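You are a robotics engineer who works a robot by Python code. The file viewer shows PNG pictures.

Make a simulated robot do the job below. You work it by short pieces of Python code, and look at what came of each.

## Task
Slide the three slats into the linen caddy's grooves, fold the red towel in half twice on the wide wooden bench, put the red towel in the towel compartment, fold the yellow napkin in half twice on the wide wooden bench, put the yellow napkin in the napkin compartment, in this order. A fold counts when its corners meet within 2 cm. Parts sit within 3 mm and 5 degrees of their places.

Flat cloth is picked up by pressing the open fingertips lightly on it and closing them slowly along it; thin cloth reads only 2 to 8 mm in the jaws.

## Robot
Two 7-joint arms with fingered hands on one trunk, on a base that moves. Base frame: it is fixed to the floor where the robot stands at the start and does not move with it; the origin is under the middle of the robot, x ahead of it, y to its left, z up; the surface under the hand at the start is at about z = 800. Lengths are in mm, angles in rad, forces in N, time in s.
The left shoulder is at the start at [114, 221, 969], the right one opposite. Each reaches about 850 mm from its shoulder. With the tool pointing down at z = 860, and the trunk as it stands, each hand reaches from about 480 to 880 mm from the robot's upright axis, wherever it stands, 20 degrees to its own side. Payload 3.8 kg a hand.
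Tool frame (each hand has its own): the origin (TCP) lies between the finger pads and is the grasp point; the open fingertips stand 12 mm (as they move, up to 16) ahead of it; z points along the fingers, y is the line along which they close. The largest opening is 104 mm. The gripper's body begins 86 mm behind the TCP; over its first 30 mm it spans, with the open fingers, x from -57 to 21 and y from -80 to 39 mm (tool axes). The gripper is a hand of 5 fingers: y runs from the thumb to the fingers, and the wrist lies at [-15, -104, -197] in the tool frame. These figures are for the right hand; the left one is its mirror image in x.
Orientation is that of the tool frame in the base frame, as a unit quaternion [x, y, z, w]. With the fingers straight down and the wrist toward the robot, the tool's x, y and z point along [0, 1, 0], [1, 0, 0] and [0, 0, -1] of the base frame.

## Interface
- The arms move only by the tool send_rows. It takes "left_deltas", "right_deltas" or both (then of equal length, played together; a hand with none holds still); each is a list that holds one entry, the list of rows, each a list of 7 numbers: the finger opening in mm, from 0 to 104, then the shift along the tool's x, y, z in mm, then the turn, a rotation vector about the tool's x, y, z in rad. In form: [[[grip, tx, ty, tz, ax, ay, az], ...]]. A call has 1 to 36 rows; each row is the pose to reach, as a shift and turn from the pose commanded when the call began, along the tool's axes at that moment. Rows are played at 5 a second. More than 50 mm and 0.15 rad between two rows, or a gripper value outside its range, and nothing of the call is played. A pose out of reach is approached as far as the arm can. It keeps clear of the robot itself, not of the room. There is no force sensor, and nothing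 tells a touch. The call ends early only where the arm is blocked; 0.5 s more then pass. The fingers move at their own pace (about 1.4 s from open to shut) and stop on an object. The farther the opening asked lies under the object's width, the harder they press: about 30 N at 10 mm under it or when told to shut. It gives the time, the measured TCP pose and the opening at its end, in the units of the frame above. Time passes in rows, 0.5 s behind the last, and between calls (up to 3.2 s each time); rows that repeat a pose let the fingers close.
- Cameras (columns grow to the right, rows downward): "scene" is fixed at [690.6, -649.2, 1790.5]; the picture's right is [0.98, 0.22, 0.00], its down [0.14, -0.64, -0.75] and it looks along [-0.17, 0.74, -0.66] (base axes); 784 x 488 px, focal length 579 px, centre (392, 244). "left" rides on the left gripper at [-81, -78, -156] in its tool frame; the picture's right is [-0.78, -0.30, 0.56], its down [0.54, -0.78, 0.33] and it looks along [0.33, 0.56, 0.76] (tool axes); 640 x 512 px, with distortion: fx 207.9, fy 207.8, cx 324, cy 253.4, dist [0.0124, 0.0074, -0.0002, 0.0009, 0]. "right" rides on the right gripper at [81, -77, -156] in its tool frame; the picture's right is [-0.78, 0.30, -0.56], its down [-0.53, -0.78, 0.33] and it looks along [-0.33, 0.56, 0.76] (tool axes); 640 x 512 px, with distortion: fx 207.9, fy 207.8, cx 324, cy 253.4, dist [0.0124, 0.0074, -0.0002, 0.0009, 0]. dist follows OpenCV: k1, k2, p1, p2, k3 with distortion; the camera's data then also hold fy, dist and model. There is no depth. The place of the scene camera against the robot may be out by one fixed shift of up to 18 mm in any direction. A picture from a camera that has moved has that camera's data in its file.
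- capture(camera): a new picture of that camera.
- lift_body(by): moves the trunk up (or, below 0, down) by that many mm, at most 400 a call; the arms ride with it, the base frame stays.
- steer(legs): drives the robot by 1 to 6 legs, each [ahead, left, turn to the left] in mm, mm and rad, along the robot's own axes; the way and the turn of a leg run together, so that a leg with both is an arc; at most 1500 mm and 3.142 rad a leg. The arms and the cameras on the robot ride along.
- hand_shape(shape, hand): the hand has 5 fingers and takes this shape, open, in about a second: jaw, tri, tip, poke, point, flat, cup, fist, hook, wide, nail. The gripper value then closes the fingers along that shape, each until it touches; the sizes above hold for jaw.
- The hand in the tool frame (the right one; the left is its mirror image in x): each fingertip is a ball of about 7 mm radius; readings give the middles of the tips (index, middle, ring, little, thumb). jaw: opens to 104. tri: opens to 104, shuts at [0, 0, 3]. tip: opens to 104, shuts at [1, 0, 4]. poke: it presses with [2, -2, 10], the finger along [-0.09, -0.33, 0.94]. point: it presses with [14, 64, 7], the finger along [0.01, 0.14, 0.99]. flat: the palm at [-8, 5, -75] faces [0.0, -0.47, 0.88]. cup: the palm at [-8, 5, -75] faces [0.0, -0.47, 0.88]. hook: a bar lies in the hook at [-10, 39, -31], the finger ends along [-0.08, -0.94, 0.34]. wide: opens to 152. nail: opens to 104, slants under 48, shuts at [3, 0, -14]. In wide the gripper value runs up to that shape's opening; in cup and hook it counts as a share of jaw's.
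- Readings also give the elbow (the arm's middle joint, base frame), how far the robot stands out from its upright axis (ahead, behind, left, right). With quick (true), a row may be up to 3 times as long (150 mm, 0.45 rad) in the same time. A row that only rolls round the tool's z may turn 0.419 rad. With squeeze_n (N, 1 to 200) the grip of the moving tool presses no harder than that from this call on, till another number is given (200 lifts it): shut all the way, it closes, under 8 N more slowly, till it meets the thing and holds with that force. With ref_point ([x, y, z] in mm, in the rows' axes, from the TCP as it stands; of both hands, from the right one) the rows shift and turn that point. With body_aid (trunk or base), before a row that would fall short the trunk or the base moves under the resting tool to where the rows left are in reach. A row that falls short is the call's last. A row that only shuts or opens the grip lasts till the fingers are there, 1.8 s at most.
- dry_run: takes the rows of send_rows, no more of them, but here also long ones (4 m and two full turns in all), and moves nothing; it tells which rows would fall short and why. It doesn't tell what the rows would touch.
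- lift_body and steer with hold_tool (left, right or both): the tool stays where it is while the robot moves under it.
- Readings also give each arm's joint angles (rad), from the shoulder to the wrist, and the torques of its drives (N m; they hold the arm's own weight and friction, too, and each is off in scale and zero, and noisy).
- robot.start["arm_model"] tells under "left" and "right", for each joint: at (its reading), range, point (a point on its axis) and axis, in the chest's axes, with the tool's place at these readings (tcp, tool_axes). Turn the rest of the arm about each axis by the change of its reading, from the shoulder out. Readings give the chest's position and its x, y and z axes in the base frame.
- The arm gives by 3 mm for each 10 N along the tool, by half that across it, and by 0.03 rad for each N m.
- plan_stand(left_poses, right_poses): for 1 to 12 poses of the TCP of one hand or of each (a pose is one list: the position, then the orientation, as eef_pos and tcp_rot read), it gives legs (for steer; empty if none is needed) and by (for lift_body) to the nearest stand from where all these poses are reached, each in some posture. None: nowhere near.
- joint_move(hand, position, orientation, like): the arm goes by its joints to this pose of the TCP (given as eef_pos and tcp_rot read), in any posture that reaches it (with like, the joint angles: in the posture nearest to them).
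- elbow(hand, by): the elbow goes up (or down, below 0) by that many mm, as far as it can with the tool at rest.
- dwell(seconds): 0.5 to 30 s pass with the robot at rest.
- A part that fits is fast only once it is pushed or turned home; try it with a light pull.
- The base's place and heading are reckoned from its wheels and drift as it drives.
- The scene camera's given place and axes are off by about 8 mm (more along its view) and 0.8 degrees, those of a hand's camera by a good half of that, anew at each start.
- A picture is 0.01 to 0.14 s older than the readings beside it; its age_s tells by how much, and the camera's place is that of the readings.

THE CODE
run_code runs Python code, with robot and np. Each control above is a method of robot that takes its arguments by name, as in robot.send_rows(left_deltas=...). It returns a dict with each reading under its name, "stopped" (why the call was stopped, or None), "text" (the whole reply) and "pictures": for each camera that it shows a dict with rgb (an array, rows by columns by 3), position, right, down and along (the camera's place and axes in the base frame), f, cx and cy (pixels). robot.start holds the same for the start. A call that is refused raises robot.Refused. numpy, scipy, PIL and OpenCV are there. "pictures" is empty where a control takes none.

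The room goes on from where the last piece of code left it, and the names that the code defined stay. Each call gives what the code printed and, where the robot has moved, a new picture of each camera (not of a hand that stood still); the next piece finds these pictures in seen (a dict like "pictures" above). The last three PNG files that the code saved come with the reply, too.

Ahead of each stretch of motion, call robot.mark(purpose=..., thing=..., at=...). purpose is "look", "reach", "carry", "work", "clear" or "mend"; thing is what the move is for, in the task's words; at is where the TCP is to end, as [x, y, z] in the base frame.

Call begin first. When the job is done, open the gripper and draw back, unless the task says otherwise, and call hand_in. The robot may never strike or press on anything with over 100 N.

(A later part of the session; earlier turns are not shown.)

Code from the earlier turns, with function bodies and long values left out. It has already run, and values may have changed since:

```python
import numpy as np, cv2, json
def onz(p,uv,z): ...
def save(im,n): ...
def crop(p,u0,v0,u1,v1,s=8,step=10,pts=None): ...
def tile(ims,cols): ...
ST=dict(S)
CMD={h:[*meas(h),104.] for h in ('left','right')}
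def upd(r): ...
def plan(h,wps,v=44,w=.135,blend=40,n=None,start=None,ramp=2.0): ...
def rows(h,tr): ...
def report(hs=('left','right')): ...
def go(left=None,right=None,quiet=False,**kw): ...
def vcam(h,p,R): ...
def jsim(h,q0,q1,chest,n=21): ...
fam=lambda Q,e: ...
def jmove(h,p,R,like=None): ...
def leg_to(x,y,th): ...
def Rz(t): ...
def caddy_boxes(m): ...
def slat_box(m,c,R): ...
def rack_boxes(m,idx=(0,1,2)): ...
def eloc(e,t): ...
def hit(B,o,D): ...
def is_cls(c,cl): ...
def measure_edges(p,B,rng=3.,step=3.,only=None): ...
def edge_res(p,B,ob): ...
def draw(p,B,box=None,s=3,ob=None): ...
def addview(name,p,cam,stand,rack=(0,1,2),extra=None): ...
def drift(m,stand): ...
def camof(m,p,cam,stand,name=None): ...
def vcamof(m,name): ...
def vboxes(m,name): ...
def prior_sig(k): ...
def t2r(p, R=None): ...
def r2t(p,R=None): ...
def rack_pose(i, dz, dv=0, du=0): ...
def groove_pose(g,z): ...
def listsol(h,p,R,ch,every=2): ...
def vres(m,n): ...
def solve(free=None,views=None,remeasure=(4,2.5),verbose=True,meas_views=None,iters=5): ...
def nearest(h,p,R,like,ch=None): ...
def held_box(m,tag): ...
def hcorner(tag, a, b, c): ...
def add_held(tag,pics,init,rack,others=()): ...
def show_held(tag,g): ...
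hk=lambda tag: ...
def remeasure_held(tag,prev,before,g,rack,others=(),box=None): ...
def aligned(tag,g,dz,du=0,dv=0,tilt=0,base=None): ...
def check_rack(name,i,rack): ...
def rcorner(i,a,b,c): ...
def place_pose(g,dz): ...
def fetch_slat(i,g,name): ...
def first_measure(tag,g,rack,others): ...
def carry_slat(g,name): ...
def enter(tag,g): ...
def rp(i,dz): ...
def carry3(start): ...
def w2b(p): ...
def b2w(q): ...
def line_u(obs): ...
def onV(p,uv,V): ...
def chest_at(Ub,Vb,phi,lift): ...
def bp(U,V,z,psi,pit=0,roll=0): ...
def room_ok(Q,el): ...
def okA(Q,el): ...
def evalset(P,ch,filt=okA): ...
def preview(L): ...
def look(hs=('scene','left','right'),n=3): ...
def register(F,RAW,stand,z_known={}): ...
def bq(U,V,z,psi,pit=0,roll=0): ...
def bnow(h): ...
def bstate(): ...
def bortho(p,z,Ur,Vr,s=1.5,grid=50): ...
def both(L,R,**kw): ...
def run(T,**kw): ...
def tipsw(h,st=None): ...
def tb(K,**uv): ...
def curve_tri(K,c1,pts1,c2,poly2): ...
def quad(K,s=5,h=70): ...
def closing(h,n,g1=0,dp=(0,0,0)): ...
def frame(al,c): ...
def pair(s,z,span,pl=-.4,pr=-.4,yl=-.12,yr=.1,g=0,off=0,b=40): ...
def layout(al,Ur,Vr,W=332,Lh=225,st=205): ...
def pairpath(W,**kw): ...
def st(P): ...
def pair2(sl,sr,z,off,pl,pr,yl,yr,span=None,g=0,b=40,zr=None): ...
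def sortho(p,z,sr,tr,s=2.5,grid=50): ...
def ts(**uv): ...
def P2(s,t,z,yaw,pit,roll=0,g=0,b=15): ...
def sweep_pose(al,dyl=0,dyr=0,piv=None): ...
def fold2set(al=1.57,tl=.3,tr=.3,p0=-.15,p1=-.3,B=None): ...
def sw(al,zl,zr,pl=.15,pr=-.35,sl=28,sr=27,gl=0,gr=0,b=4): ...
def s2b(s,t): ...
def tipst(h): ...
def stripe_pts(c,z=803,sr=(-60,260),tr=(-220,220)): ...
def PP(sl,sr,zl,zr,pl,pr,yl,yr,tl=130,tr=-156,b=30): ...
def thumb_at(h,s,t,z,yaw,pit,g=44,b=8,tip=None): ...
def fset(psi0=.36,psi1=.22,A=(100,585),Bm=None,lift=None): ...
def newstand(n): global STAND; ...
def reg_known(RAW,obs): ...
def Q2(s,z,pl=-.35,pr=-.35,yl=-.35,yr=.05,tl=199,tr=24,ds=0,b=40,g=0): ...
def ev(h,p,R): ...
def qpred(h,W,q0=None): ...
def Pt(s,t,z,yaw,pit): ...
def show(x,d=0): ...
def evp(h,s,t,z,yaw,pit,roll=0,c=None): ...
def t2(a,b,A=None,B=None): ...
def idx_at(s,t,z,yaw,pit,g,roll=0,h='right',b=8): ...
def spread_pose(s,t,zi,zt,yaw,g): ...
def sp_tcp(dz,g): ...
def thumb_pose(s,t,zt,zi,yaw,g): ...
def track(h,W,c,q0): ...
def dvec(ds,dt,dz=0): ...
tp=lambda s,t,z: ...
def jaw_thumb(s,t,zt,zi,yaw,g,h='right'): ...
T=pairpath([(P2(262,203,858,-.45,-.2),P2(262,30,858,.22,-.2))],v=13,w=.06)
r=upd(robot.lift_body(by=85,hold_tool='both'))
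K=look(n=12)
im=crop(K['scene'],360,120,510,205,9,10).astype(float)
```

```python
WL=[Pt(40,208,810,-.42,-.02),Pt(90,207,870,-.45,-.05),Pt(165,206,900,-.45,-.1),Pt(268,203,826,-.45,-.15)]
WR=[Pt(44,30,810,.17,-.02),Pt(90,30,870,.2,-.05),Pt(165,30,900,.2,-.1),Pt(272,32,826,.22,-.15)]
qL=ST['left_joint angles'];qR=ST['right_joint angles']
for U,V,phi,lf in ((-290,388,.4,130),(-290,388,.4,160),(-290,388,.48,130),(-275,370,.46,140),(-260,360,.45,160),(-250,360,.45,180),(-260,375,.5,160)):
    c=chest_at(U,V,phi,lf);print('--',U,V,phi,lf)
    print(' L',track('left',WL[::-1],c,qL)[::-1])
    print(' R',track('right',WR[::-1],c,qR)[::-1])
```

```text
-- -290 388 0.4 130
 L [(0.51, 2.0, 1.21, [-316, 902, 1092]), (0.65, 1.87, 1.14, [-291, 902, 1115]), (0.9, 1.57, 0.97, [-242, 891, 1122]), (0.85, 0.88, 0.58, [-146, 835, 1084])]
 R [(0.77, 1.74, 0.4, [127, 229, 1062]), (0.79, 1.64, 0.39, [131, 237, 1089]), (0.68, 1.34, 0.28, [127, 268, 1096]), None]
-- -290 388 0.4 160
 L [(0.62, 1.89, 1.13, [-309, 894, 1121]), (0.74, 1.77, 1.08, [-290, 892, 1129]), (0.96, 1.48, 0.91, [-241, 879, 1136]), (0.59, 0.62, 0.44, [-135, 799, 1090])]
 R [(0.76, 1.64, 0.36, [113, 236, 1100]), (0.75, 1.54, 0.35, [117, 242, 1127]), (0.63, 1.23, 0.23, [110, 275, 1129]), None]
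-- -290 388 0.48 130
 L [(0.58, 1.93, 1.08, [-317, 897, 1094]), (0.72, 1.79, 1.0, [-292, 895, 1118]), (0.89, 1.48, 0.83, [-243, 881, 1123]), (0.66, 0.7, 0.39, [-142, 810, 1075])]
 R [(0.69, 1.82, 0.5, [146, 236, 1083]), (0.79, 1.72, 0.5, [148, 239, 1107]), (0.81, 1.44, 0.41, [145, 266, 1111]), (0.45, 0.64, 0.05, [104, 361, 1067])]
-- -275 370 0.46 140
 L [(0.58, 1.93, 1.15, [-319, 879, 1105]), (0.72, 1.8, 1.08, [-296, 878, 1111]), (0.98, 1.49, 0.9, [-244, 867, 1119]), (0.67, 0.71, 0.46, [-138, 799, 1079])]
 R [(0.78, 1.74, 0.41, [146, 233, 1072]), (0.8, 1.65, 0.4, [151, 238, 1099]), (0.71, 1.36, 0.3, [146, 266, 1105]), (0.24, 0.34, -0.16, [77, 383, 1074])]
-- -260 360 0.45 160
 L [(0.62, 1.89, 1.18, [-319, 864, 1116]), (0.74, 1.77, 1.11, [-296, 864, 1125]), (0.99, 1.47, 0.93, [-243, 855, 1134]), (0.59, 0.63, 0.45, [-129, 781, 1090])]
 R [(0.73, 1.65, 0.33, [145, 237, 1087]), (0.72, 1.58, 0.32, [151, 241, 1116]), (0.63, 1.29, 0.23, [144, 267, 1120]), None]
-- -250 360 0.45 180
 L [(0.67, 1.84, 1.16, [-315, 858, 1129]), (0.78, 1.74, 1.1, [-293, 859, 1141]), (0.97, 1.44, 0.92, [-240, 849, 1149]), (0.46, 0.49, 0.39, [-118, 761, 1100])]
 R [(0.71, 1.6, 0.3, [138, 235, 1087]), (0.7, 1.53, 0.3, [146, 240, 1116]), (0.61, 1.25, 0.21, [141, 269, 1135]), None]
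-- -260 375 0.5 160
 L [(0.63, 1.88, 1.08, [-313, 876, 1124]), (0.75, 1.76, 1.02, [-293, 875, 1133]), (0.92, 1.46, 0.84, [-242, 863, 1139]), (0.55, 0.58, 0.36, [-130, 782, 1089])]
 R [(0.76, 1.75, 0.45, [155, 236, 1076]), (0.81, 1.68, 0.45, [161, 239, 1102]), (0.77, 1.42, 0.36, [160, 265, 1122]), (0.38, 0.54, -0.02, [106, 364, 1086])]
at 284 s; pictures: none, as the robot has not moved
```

```python
robot.mark(purpose='mend',thing='red towel',at=[float(x) for x in P2(45,30,845,.17,-.02)[0]])
T=pairpath([(P2(272,203,842,-.45,-.2,b=8),P2(270,30,842,.24,-.24,b=8)),(P2(268,203,822,-.45,-.16),P2(264,30,822,.24,-.24))],v=11,w=.06,ramp=1.2)
for h,W in (('left',[P2(280,198,821,-.45,-.15,g=40),]),('right',[P2(272,31,822,.24,-.24,g=40)])):
    T[h]+=plan(h,W,n=5,ramp=.01,start=T[h][-1])
WLp=[P2(278,200,862,-.45,-.2,g=44,b=15),P2(160,206,880,-.45,-.12,g=44,b=50),P2(55,208,866,-.43,-.04,g=44,b=15),P2(42,208,848,-.42,-.03,g=44)]
WRp=[P2(270,30,862,.24,-.26,g=44,b=15),P2(160,28,880,.24,-.14,g=44,b=50),P2(58,29,866,.23,-.04,g=44,b=15),P2(45,29,848,.22,-.03,g=44)]
old={h:list(CMD[h]) for h in CMD}
for h in T: CMD[h]=list(T[h][-1])
T2=pairpath(list(zip(WLp,WRp)),v=32,w=.1)
for h in T: CMD[h]=old[h];T[h]+=T2[h]
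print(len(T['left']),[int(np.linalg.norm(a[0]+a[1]@[-81,-77,-156]-b[0]-b[1]@[81,-77,-156])) for a,b in zip(T['left'],T['right'])])
for h in T:
    for x in qpred(h,T[h])[::3]:print(h,x)
print(robot.dry_run(**{h+'_deltas':[rows(h,T[h])] for h in T})['text'][:300])
```

```text
21 [91, 93, 93, 92, 92, 91, 89, 88, 87, 86, 87, 90, 92, 91, 91, 90, 87, 84, 82, 79, 78]
left (array([ 1.67,  0.69, -1.77,  1.09,  1.65, -0.49, -0.02]), array([-163.,  862., 1102.]))
left (array([ 1.57,  0.63, -1.66,  0.99,  1.64, -0.53, -0.1 ]), array([-152.,  851., 1079.]))
left (array([ 1.55,  0.6 , -1.63,  0.93,  1.64, -0.55, -0.13]), array([-144.,  845., 1074.]))
left (array([ 1.54,  0.55, -1.6 ,  0.86,  1.66, -0.57, -0.18]), array([-135.,  836., 1071.]))
left (array([ 1.61,  0.74, -1.61,  1.18,  1.49, -0.59,  0.05]), array([-176.,  869., 1092.]))
left (array([ 1.57,  1.01, -1.53,  1.65,  1.23, -0.74,  0.35]), array([-249.,  899., 1094.]))
left (array([ 1.64,  1.22, -1.66,  2.01,  1.11, -0.81,  0.58]), array([-308.,  909., 1109.]))
right (array([ 1.56,  0.07, -1.57,  0.83,  0.88, -0.74,  0.8 ]), array([ 114.,  331., 1072.]))
right (array([ 1.5 ,  0.07, -1.58,  0.8 ,  0.8 , -0.66,  0.83]), array([ 110.,  332., 1056.]))
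right (array([ 1.5 ,  0.05, -1.57,  0.77,  0.8 , -0.65,  0.81]), array([ 108.,  336., 1053.]))
right (array([ 1.49,  0.02, -1.56,  0.72,  0.82, -0.64,  0.77]), array([ 104.,  343., 1053.]))
right (array([ 1.55,  0.17, -1.54,  1.03,  0.77, -0.8 ,  0.88]), array([ 125.,  304., 1070.]))
right (array([ 1.6 ,  0.35, -1.59,  1.47,  0.78, -1.02,  1.06]), array([ 140.,  254., 1085.]))
right (array([ 1.71,  0.44, -1.73,  1.79,  0.84, -1.14,  1.29]), array([ 145.,  228., 1113.]))
every row is in reach
left fingertips at the last pose, as now bent (base frame): [[354.0, 823.0, 843.0], [340.0, 837.0, 848.0], [341.0, 855.0, 847.0], [340.0, 869.0, 860.0], [345.0, 827.0, 848.0]]
right fingertips at the last pose, as now bent (base frame): [[443.0, 689.0, 842.0], [446.0, 669.0, 84
at 284 s; pictures: scene
```

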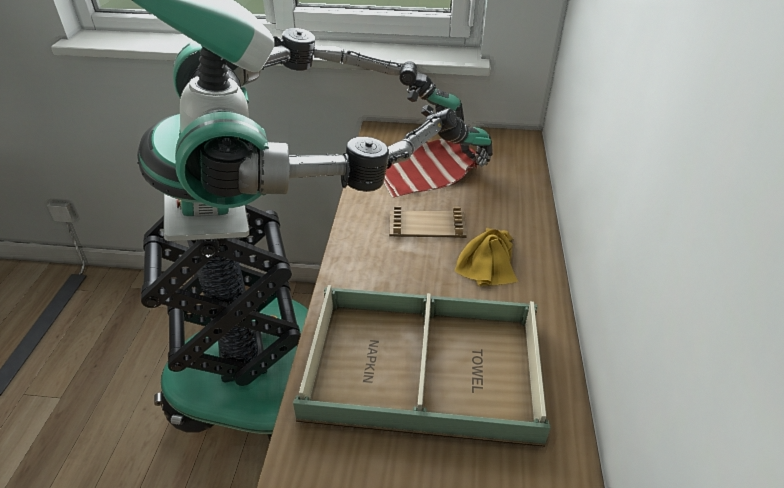

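```python
T1={h:T[h][:len(T[h])-len(T2[h])] for h in T}
for h,W in (('left',P2(272,201,868,-.45,-.2,g=44)),('right',P2(262,30,868,.24,-.26,g=44))):
    T1[h]+=plan(h,[W],n=3,ramp=1.,start=T1[h][-1])
run(T1)
K=look(n=6)
im=crop(K['scene'],360,120,510,205,9,10).astype(float);save((255*(im/255)**.75).astype(np.uint8),'s.png')
save(tile([sortho(K[c],804,(120,370),(-40,260),3,grid=20) for c in ('left','right')],2),'o.png')
```

```text
left pos [544.  940.6 865. ] err [ 3.3  1.4 -3. ] rot err [0.001, 0.003, -0.002] grip 44.3 q [1.621, 0.651, -1.653, 1.026, 1.623, -0.553, -0.072] elbow [84.8, 870.2, 1097.2]
right pos [622.5 785.4 866.5] err [ 2.5 -2.  -1.5] rot err [-0.006, 0.004, 0.004] grip 42.2 q [1.559, 0.122, -1.569, 0.908, 0.817, -0.721, 0.836] elbow [412.5, 363.2, 1073.9]
chest [13.4, 404.8, 1134.0] bow 0.165 base [-1.3, 396.4, 0.5] t 287.5
at 287 s; pictures: scene, right, left, s.png, o.png
```

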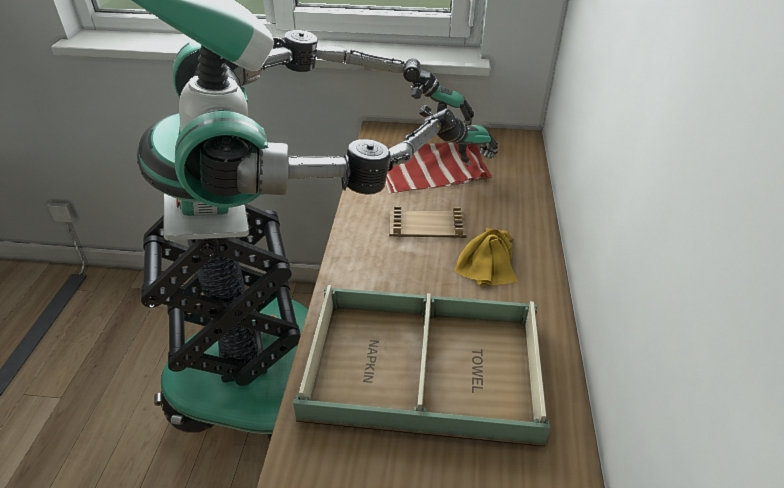

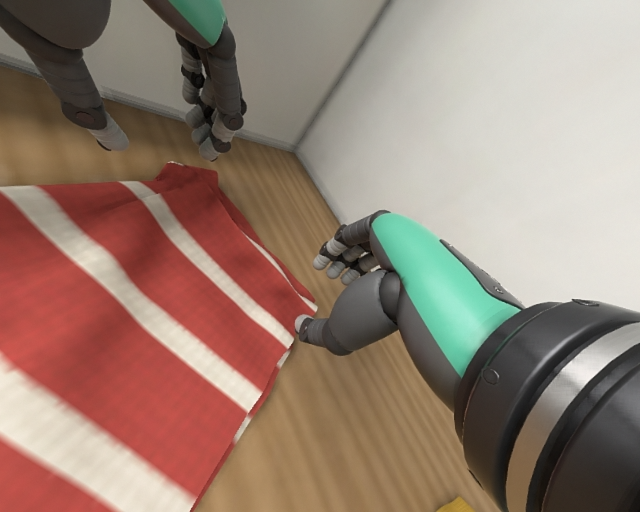

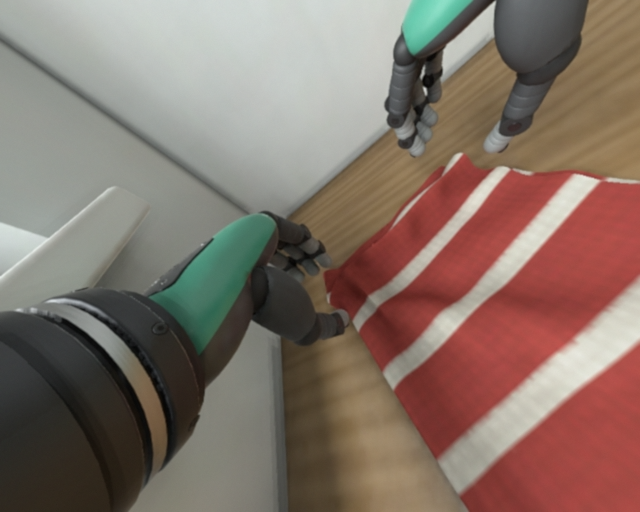

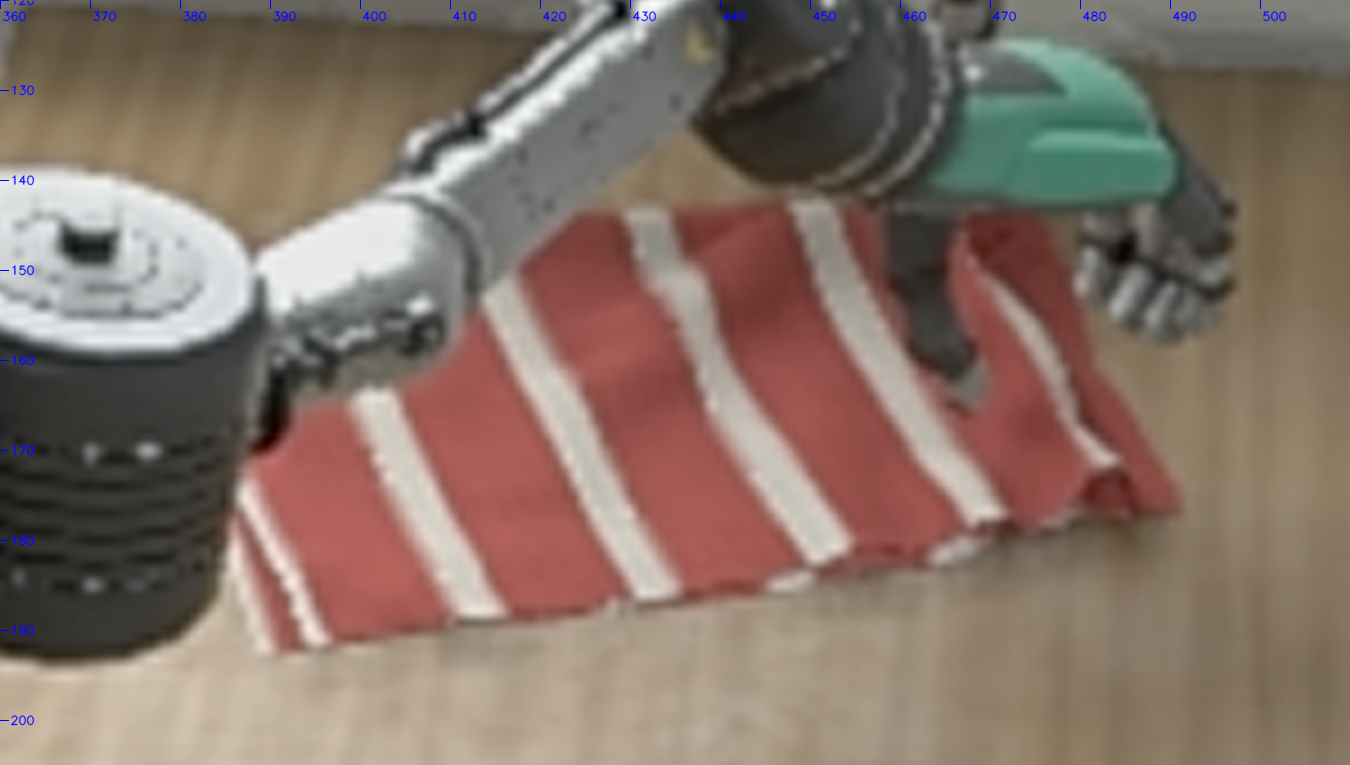

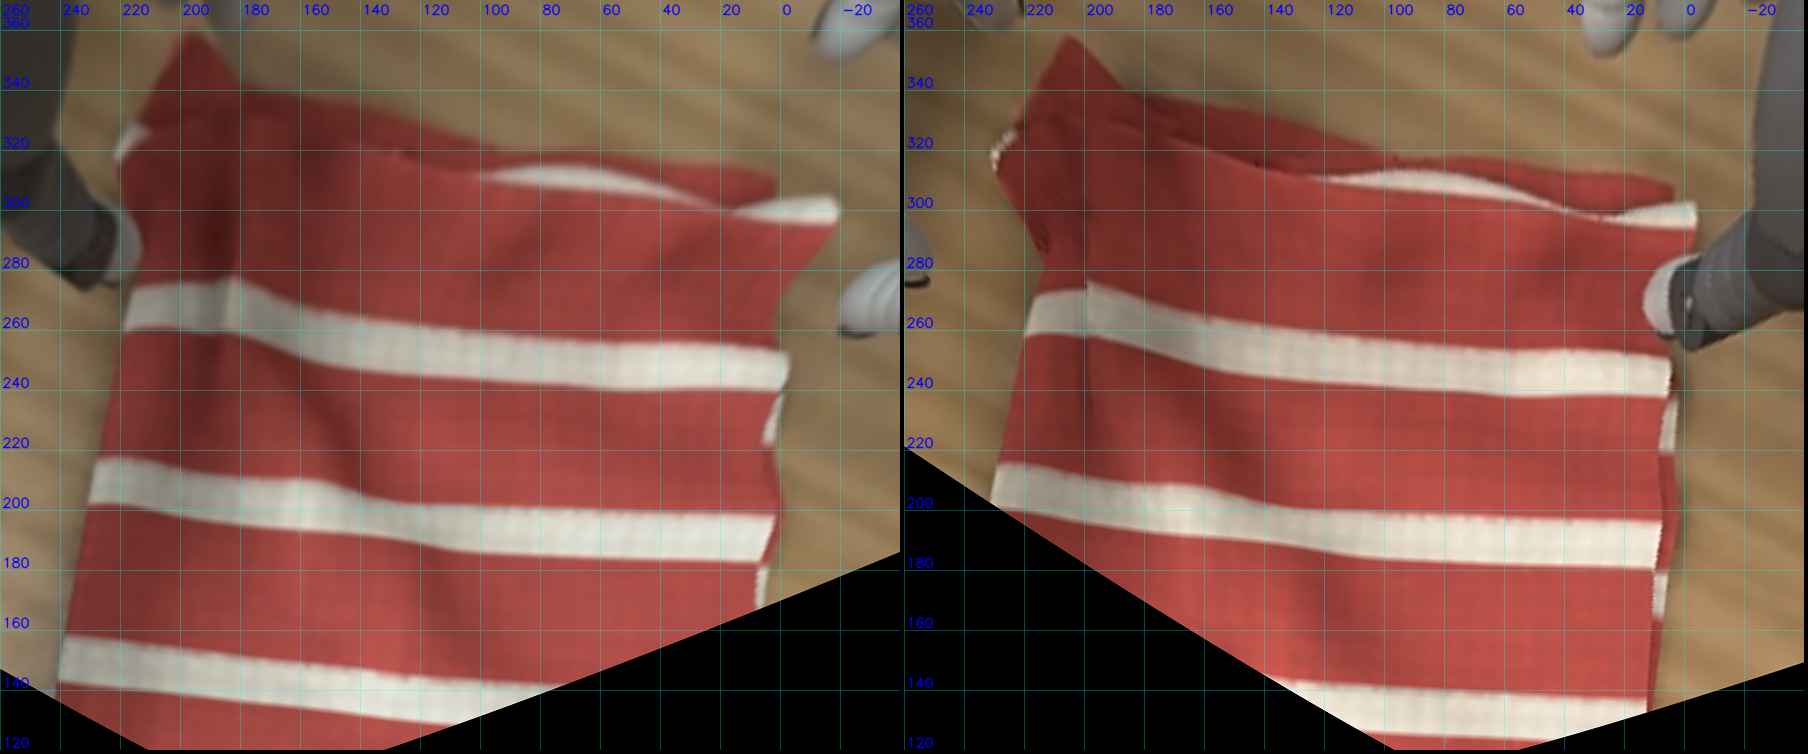

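```python
Ab=w2b(onz(K['scene'],(389.3,192.9),802));print('A bottom',st(Ab),'top',st(w2b(onz(K['scene'],(395,191.8),806))))
AL=.37;c0,n0,t0_=frame(AL,Ab[:2])
for h in ('left','right'):print(h,st(w2b(r2t(CMD[h][0]))))
WLp=[P2(170,200,884,-.4,-.14,g=44,b=50),P2(62,200,870,-.39,-.05,g=44,b=15),P2(46,200,850,-.38,-.03,g=44)]
WRp=[P2(165,20,884,.31,-.16,g=44,b=50),P2(64,22,870,.3,-.05,g=44,b=15),P2(48,22,850,.3,-.03,g=44)]
robot.mark(purpose='reach',thing='red towel',at=[float(x) for x in P2(48,22,809,.3,-.03)[0]])
T=pairpath(list(zip(WLp,WRp)),v=34,w=.1)
print(len(T['left']),[int(np.linalg.norm(a[0]+a[1]@[-81,-77,-156]-b[0]-b[1]@[81,-77,-156])) for a,b in zip(T['left'],T['right'])])
for h in T:
    for x in qpred(h,T[h])[::3]:print(h,x)
```

```text
A bottom [ -3.3  22.9 802. ] top [ 11.9  17.5 806. ]
left [262.2 196.9 868. ]
right [264.1  25.7 868. ]
9 [93, 94, 95, 95, 92, 88, 84, 81, 80]
left (array([ 1.64,  0.69, -1.67,  1.09,  1.59, -0.55, -0.02]), array([-165.,  862., 1101.]))
left (array([ 1.62,  0.97, -1.6 ,  1.55,  1.32, -0.68,  0.26]), array([-237.,  896., 1104.]))
left (array([ 1.72,  1.19, -1.74,  1.94,  1.19, -0.74,  0.48]), array([-303.,  909., 1120.]))
right (array([ 1.58,  0.15, -1.61,  0.98,  0.81, -0.74,  0.91]), array([ 122.,  311., 1082.]))
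right (array([ 1.6 ,  0.34, -1.59,  1.45,  0.76, -1.01,  1.08]), array([ 138.,  257., 1088.]))
right (array([ 1.63,  0.42, -1.64,  1.75,  0.79, -1.19,  1.25]), array([ 141.,  236., 1096.]))
at 287 s; pictures: none, as the robot has not moved
```

```python
run(T);print(w2b(r2t(np.array(ST['left_elbow']))))
K=look(n=6)
for h in ('left','right'):print(h,st(w2b(tipsw(h))).tolist())
save(tile([sortho(K[c],804,(-40,370),(-40,270),2.6,grid=20) for c in ('left','right')],2),'o.png')
im=crop(K['scene'],360,120,510,205,9,10).astype(float);save((255*(im/255)**.75).astype(np.uint8),'s.png')
```

```text
left pos [348.4 845.  848.6] err [ 1.8  0.9 -1.4] rot err [0.002, -0.004, 0.001] grip 44.3 q [1.785, 1.222, -1.874, 2.004, 1.115, -0.721, 0.574] elbow [-74.3, 907.2, 1125.2]
right pos [431.2 685.7 849.9] err [ 2.3 -0.6 -0.1] rot err [-0.004, 0.001, 0.006] grip 42.3 q [1.562, 0.431, -1.625, 1.812, 0.747, -1.227, 1.262] elbow [439.9, 278.2, 1075.7]
chest [13.0, 405.0, 1133.5] bow 0.165 base [-1.3, 396.4, 0.5] t 289.8
[-309.53  906.75 1125.2 ]
left [[72.2, 183.9, 845.3], [79.5, 199.7, 845.7], [86.3, 214.7, 849.7], [93.4, 227.1, 861.1], [19.9, 211.7, 844.2]]
right [[76.1, 34.7, 846.7], [81.4, 19.4, 847.1], [85.1, 2.7, 850.6], [92.1, -12.2, 863.1], [21.2, 11.0, 846.1]]
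at 290 s; pictures: scene, right, left, o.png, s.png
```

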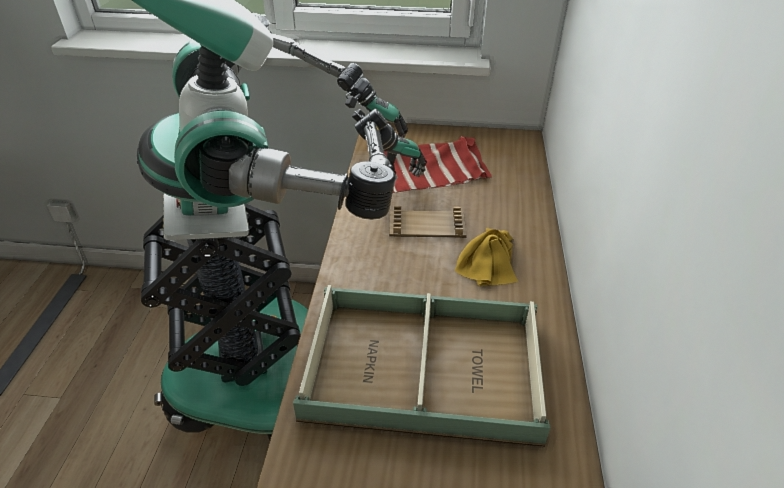

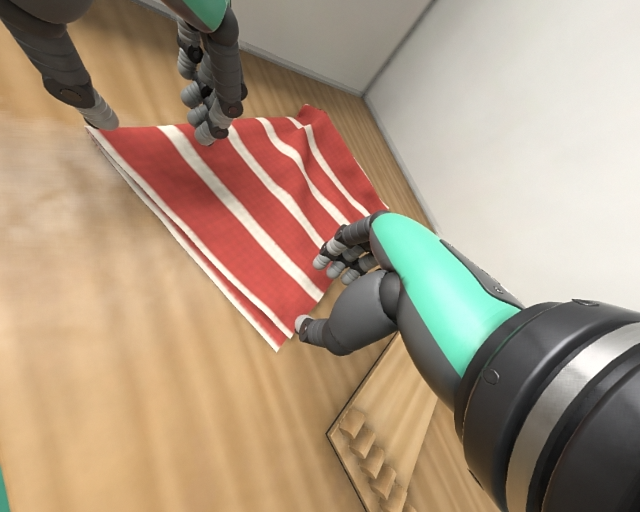

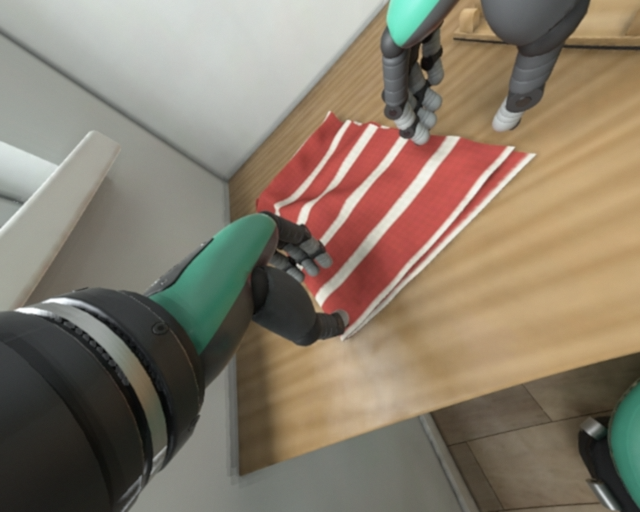

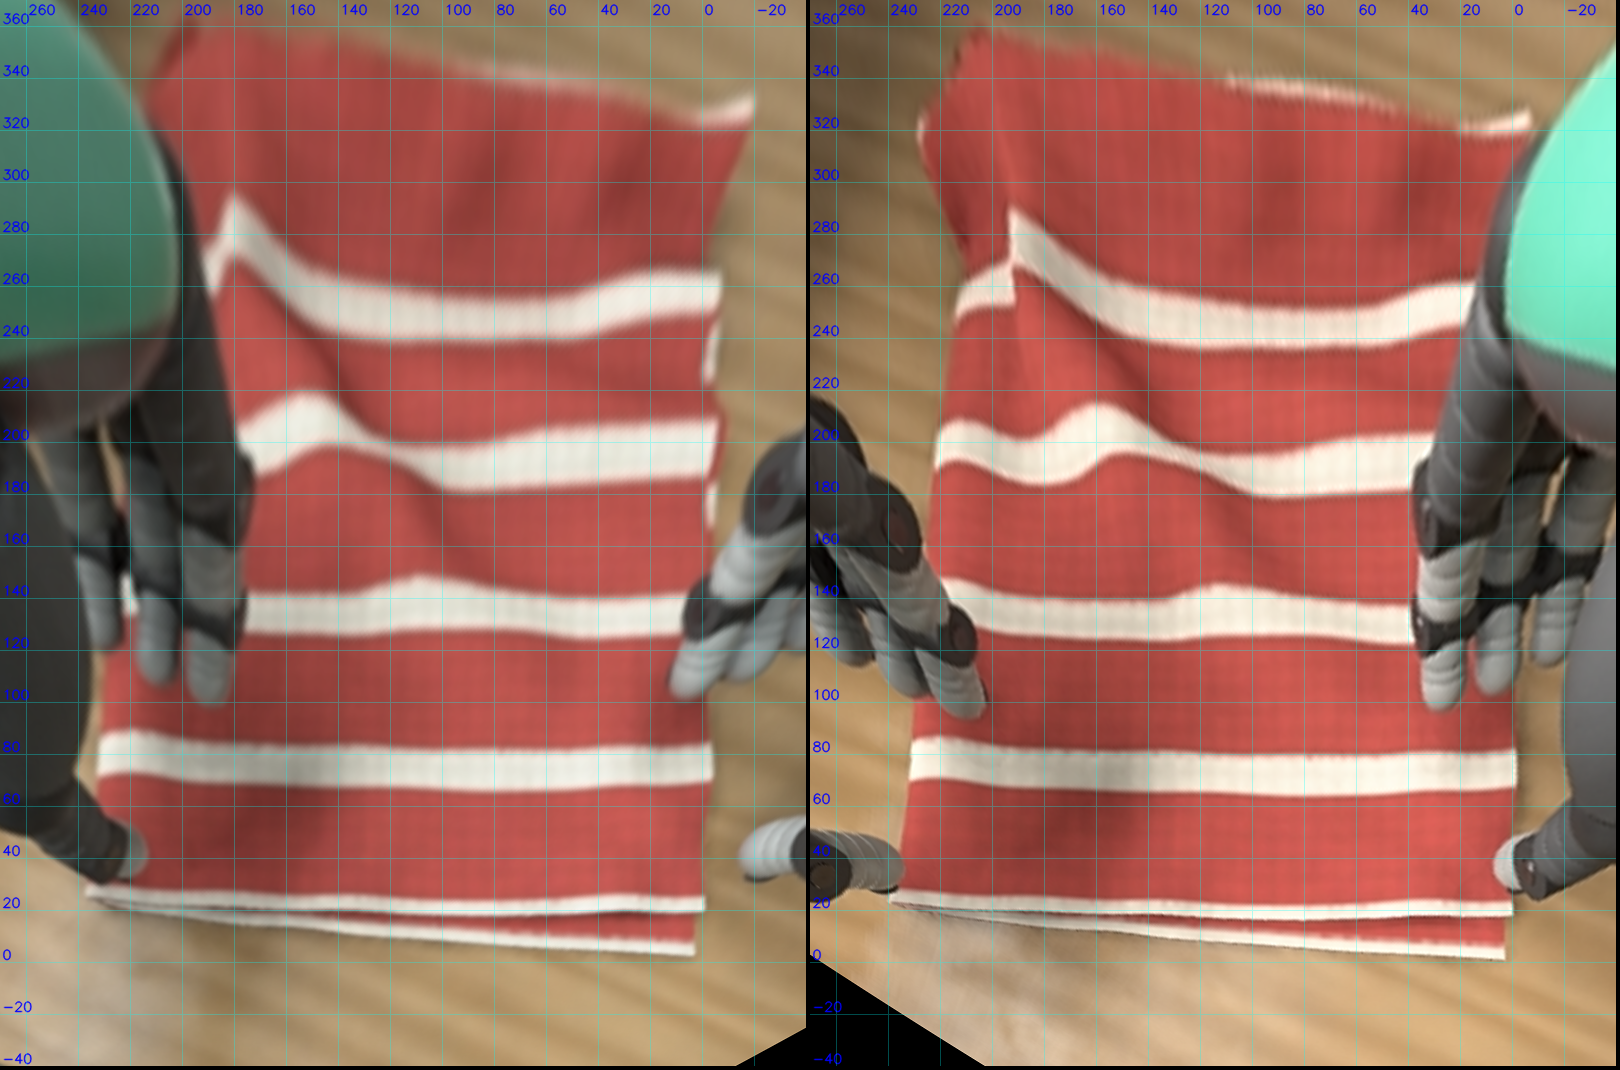

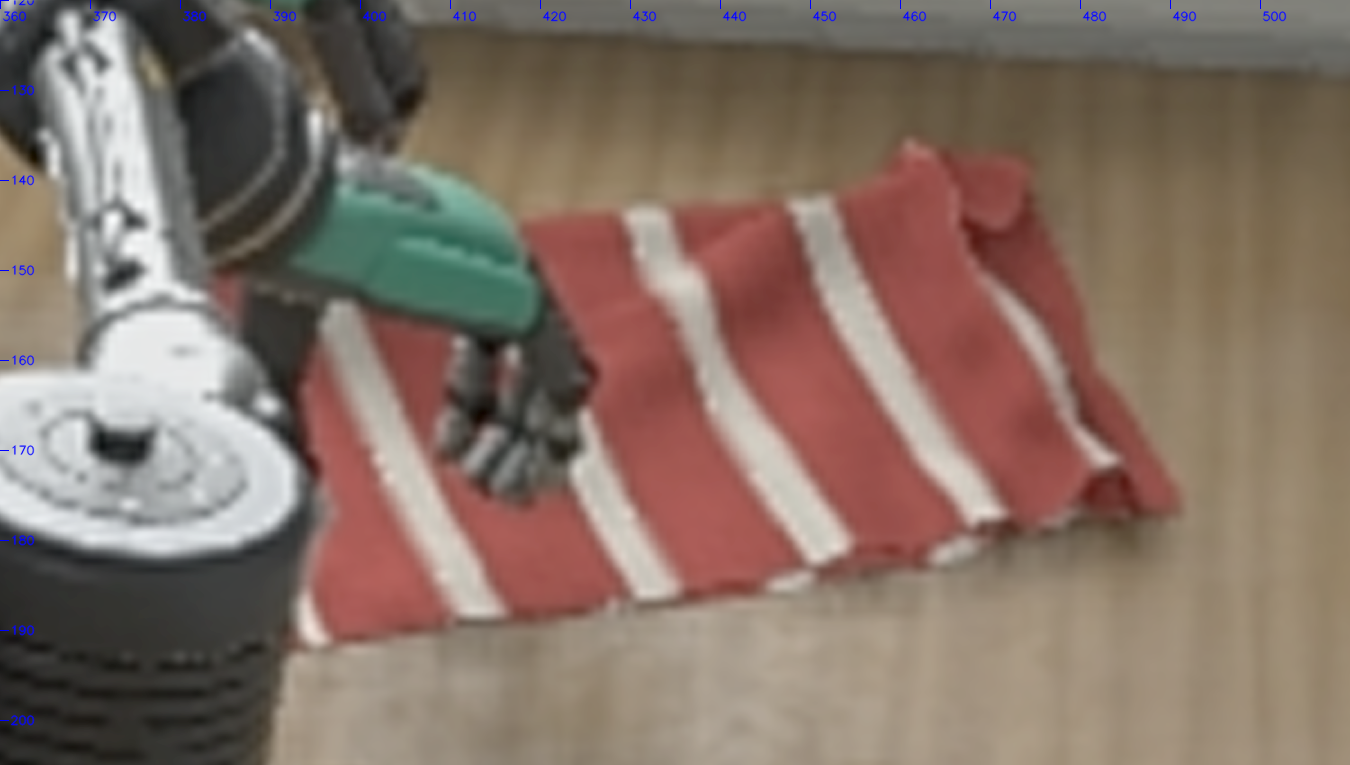

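```python
GL=P2(50,194,808.5,-.45,-.02,g=44);GR=P2(50,24,808.5,.33,-.04,g=44)
T=pairpath([(P2(50,194,826,-.45,-.02,g=44,b=6),P2(50,24,826,.33,-.04,g=44,b=6)),(GL,GR)],v=10,w=.06,ramp=1.3)
print(len(T['left']),[int(np.linalg.norm(a[0]+a[1]@[-81,-77,-156]-b[0]-b[1]@[81,-77,-156])) for a,b in zip(T['left'],T['right'])])
run({h:T[h]+T[h][-1:] for h in T})
for h in ('left','right'):print(h,st(w2b(tipsw(h))).tolist())
K=look(('left','right'),n=3)
quad(K)
```

```text
6 [80, 81, 81, 82, 82, 82]
left pos [355.7 839.9 813.8] err [ 2.9 -0.7  5.3] rot err [0.004, -0.001, -0.003] grip 44.5 q [1.712, 1.162, -1.894, 1.923, 1.124, -0.634, 0.494] elbow [-60.5, 909.3, 1111.8]
right pos [430.4 687.5 813.7] err [ 0.6 -1.5  5.2] rot err [-0.001, 0.001, 0.004] grip 44.5 q [1.496, 0.421, -1.656, 1.765, 0.672, -1.154, 1.253] elbow [435.2, 280.6, 1056.5]
chest [12.6, 403.7, 1133.1] bow 0.163 base [-1.3, 396.4, 0.5] t 291.6
left [[75.2, 174.3, 810.1], [83.6, 189.6, 810.6], [91.5, 203.9, 814.6], [99.6, 215.7, 826.0], [25.3, 205.8, 809.7]]
right [[75.8, 37.4, 810.8], [81.5, 22.3, 811.2], [85.7, 5.6, 814.7], [93.0, -9.1, 827.2], [21.5, 12.1, 809.2]]
at 292 s; pictures: scene, right, left, t.png
```

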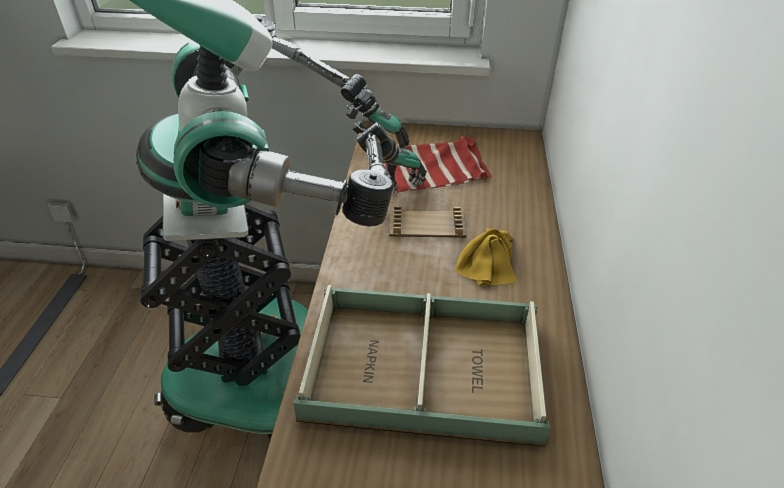

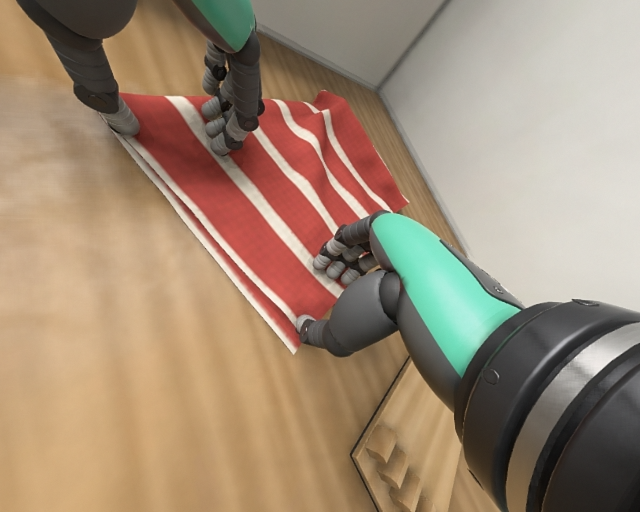

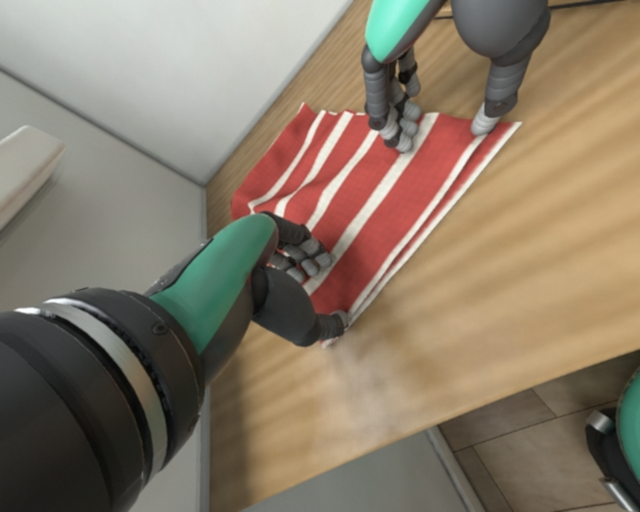

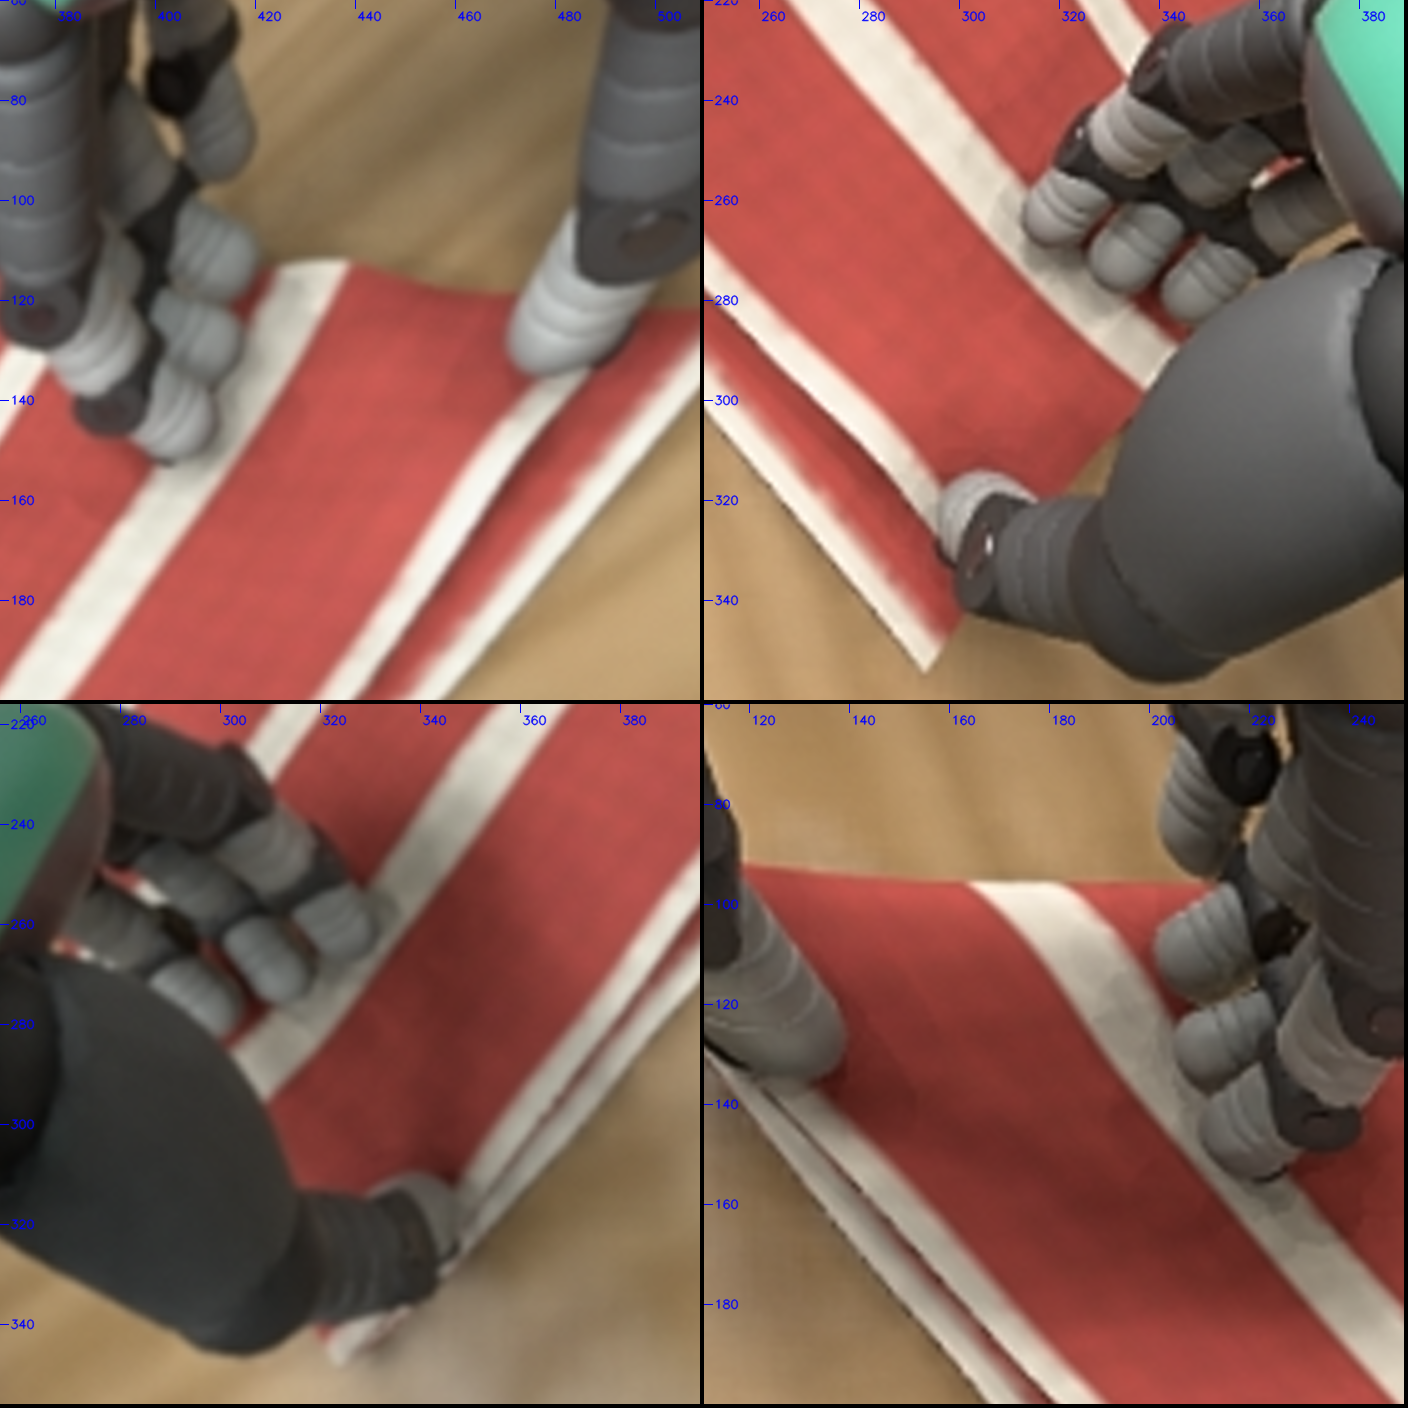

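```python
L=plan('left',[P2(32,194,809,-.45,-.012,g=0)],n=10,ramp=.01)
R_=[P2(50,24,808.5,.33,-.028,g=44)[:3]];R_+=plan('right',[P2(32,24,809,.33,-.02,g=0)],n=10,ramp=.01,start=R_[-1])
L=[tuple(CMD['left'])]+L
go(left=L+L[-1:],right=R_+R_[-1:])
for h in ('left','right'):print(h,st(w2b(tipsw(h))).tolist())
K=look(n=6)
quad(K)
im=crop(K['scene'],360,120,510,205,9,10).astype(float);save((255*(im/255)**.75).astype(np.uint8),'s.png')
```

```text
STOPPED stopped in row 12 (right hand): the arm was blocked; the commanded pose is now the measured one
left pos [342.2 833.3 812.9] err [5.4 0.9 3.9] rot err [0.0, -0.016, -0.003] grip 0.0 q [1.7, 1.208, -1.888, 1.986, 1.079, -0.635, 0.525] elbow [-75.0, 910.9, 1114.6]
right pos [416.2 681.3 813.7] err [2.4 0.5 4.7] rot err [0.008, -0.015, 0.008] grip 3.8 q [1.497, 0.426, -1.674, 1.82, 0.651, -1.187, 1.299] elbow [436.5, 275.9, 1060.0]
chest [12.2, 405.1, 1133.4] bow 0.163 base [-1.3, 396.4, 0.5] t 294.8
left [[38.3, 185.2, 807.4], [44.0, 201.4, 808.7], [49.5, 218.1, 812.1], [56.8, 230.5, 824.5], [33.6, 194.5, 808.9]]
right [[39.0, 36.3, 809.7], [48.1, 16.0, 810.5], [44.0, -1.6, 815.5], [54.1, -15.1, 825.8], [31.5, 23.9, 813.4]]
at 296 s; pictures: scene, right, left, t.png, s.png
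```

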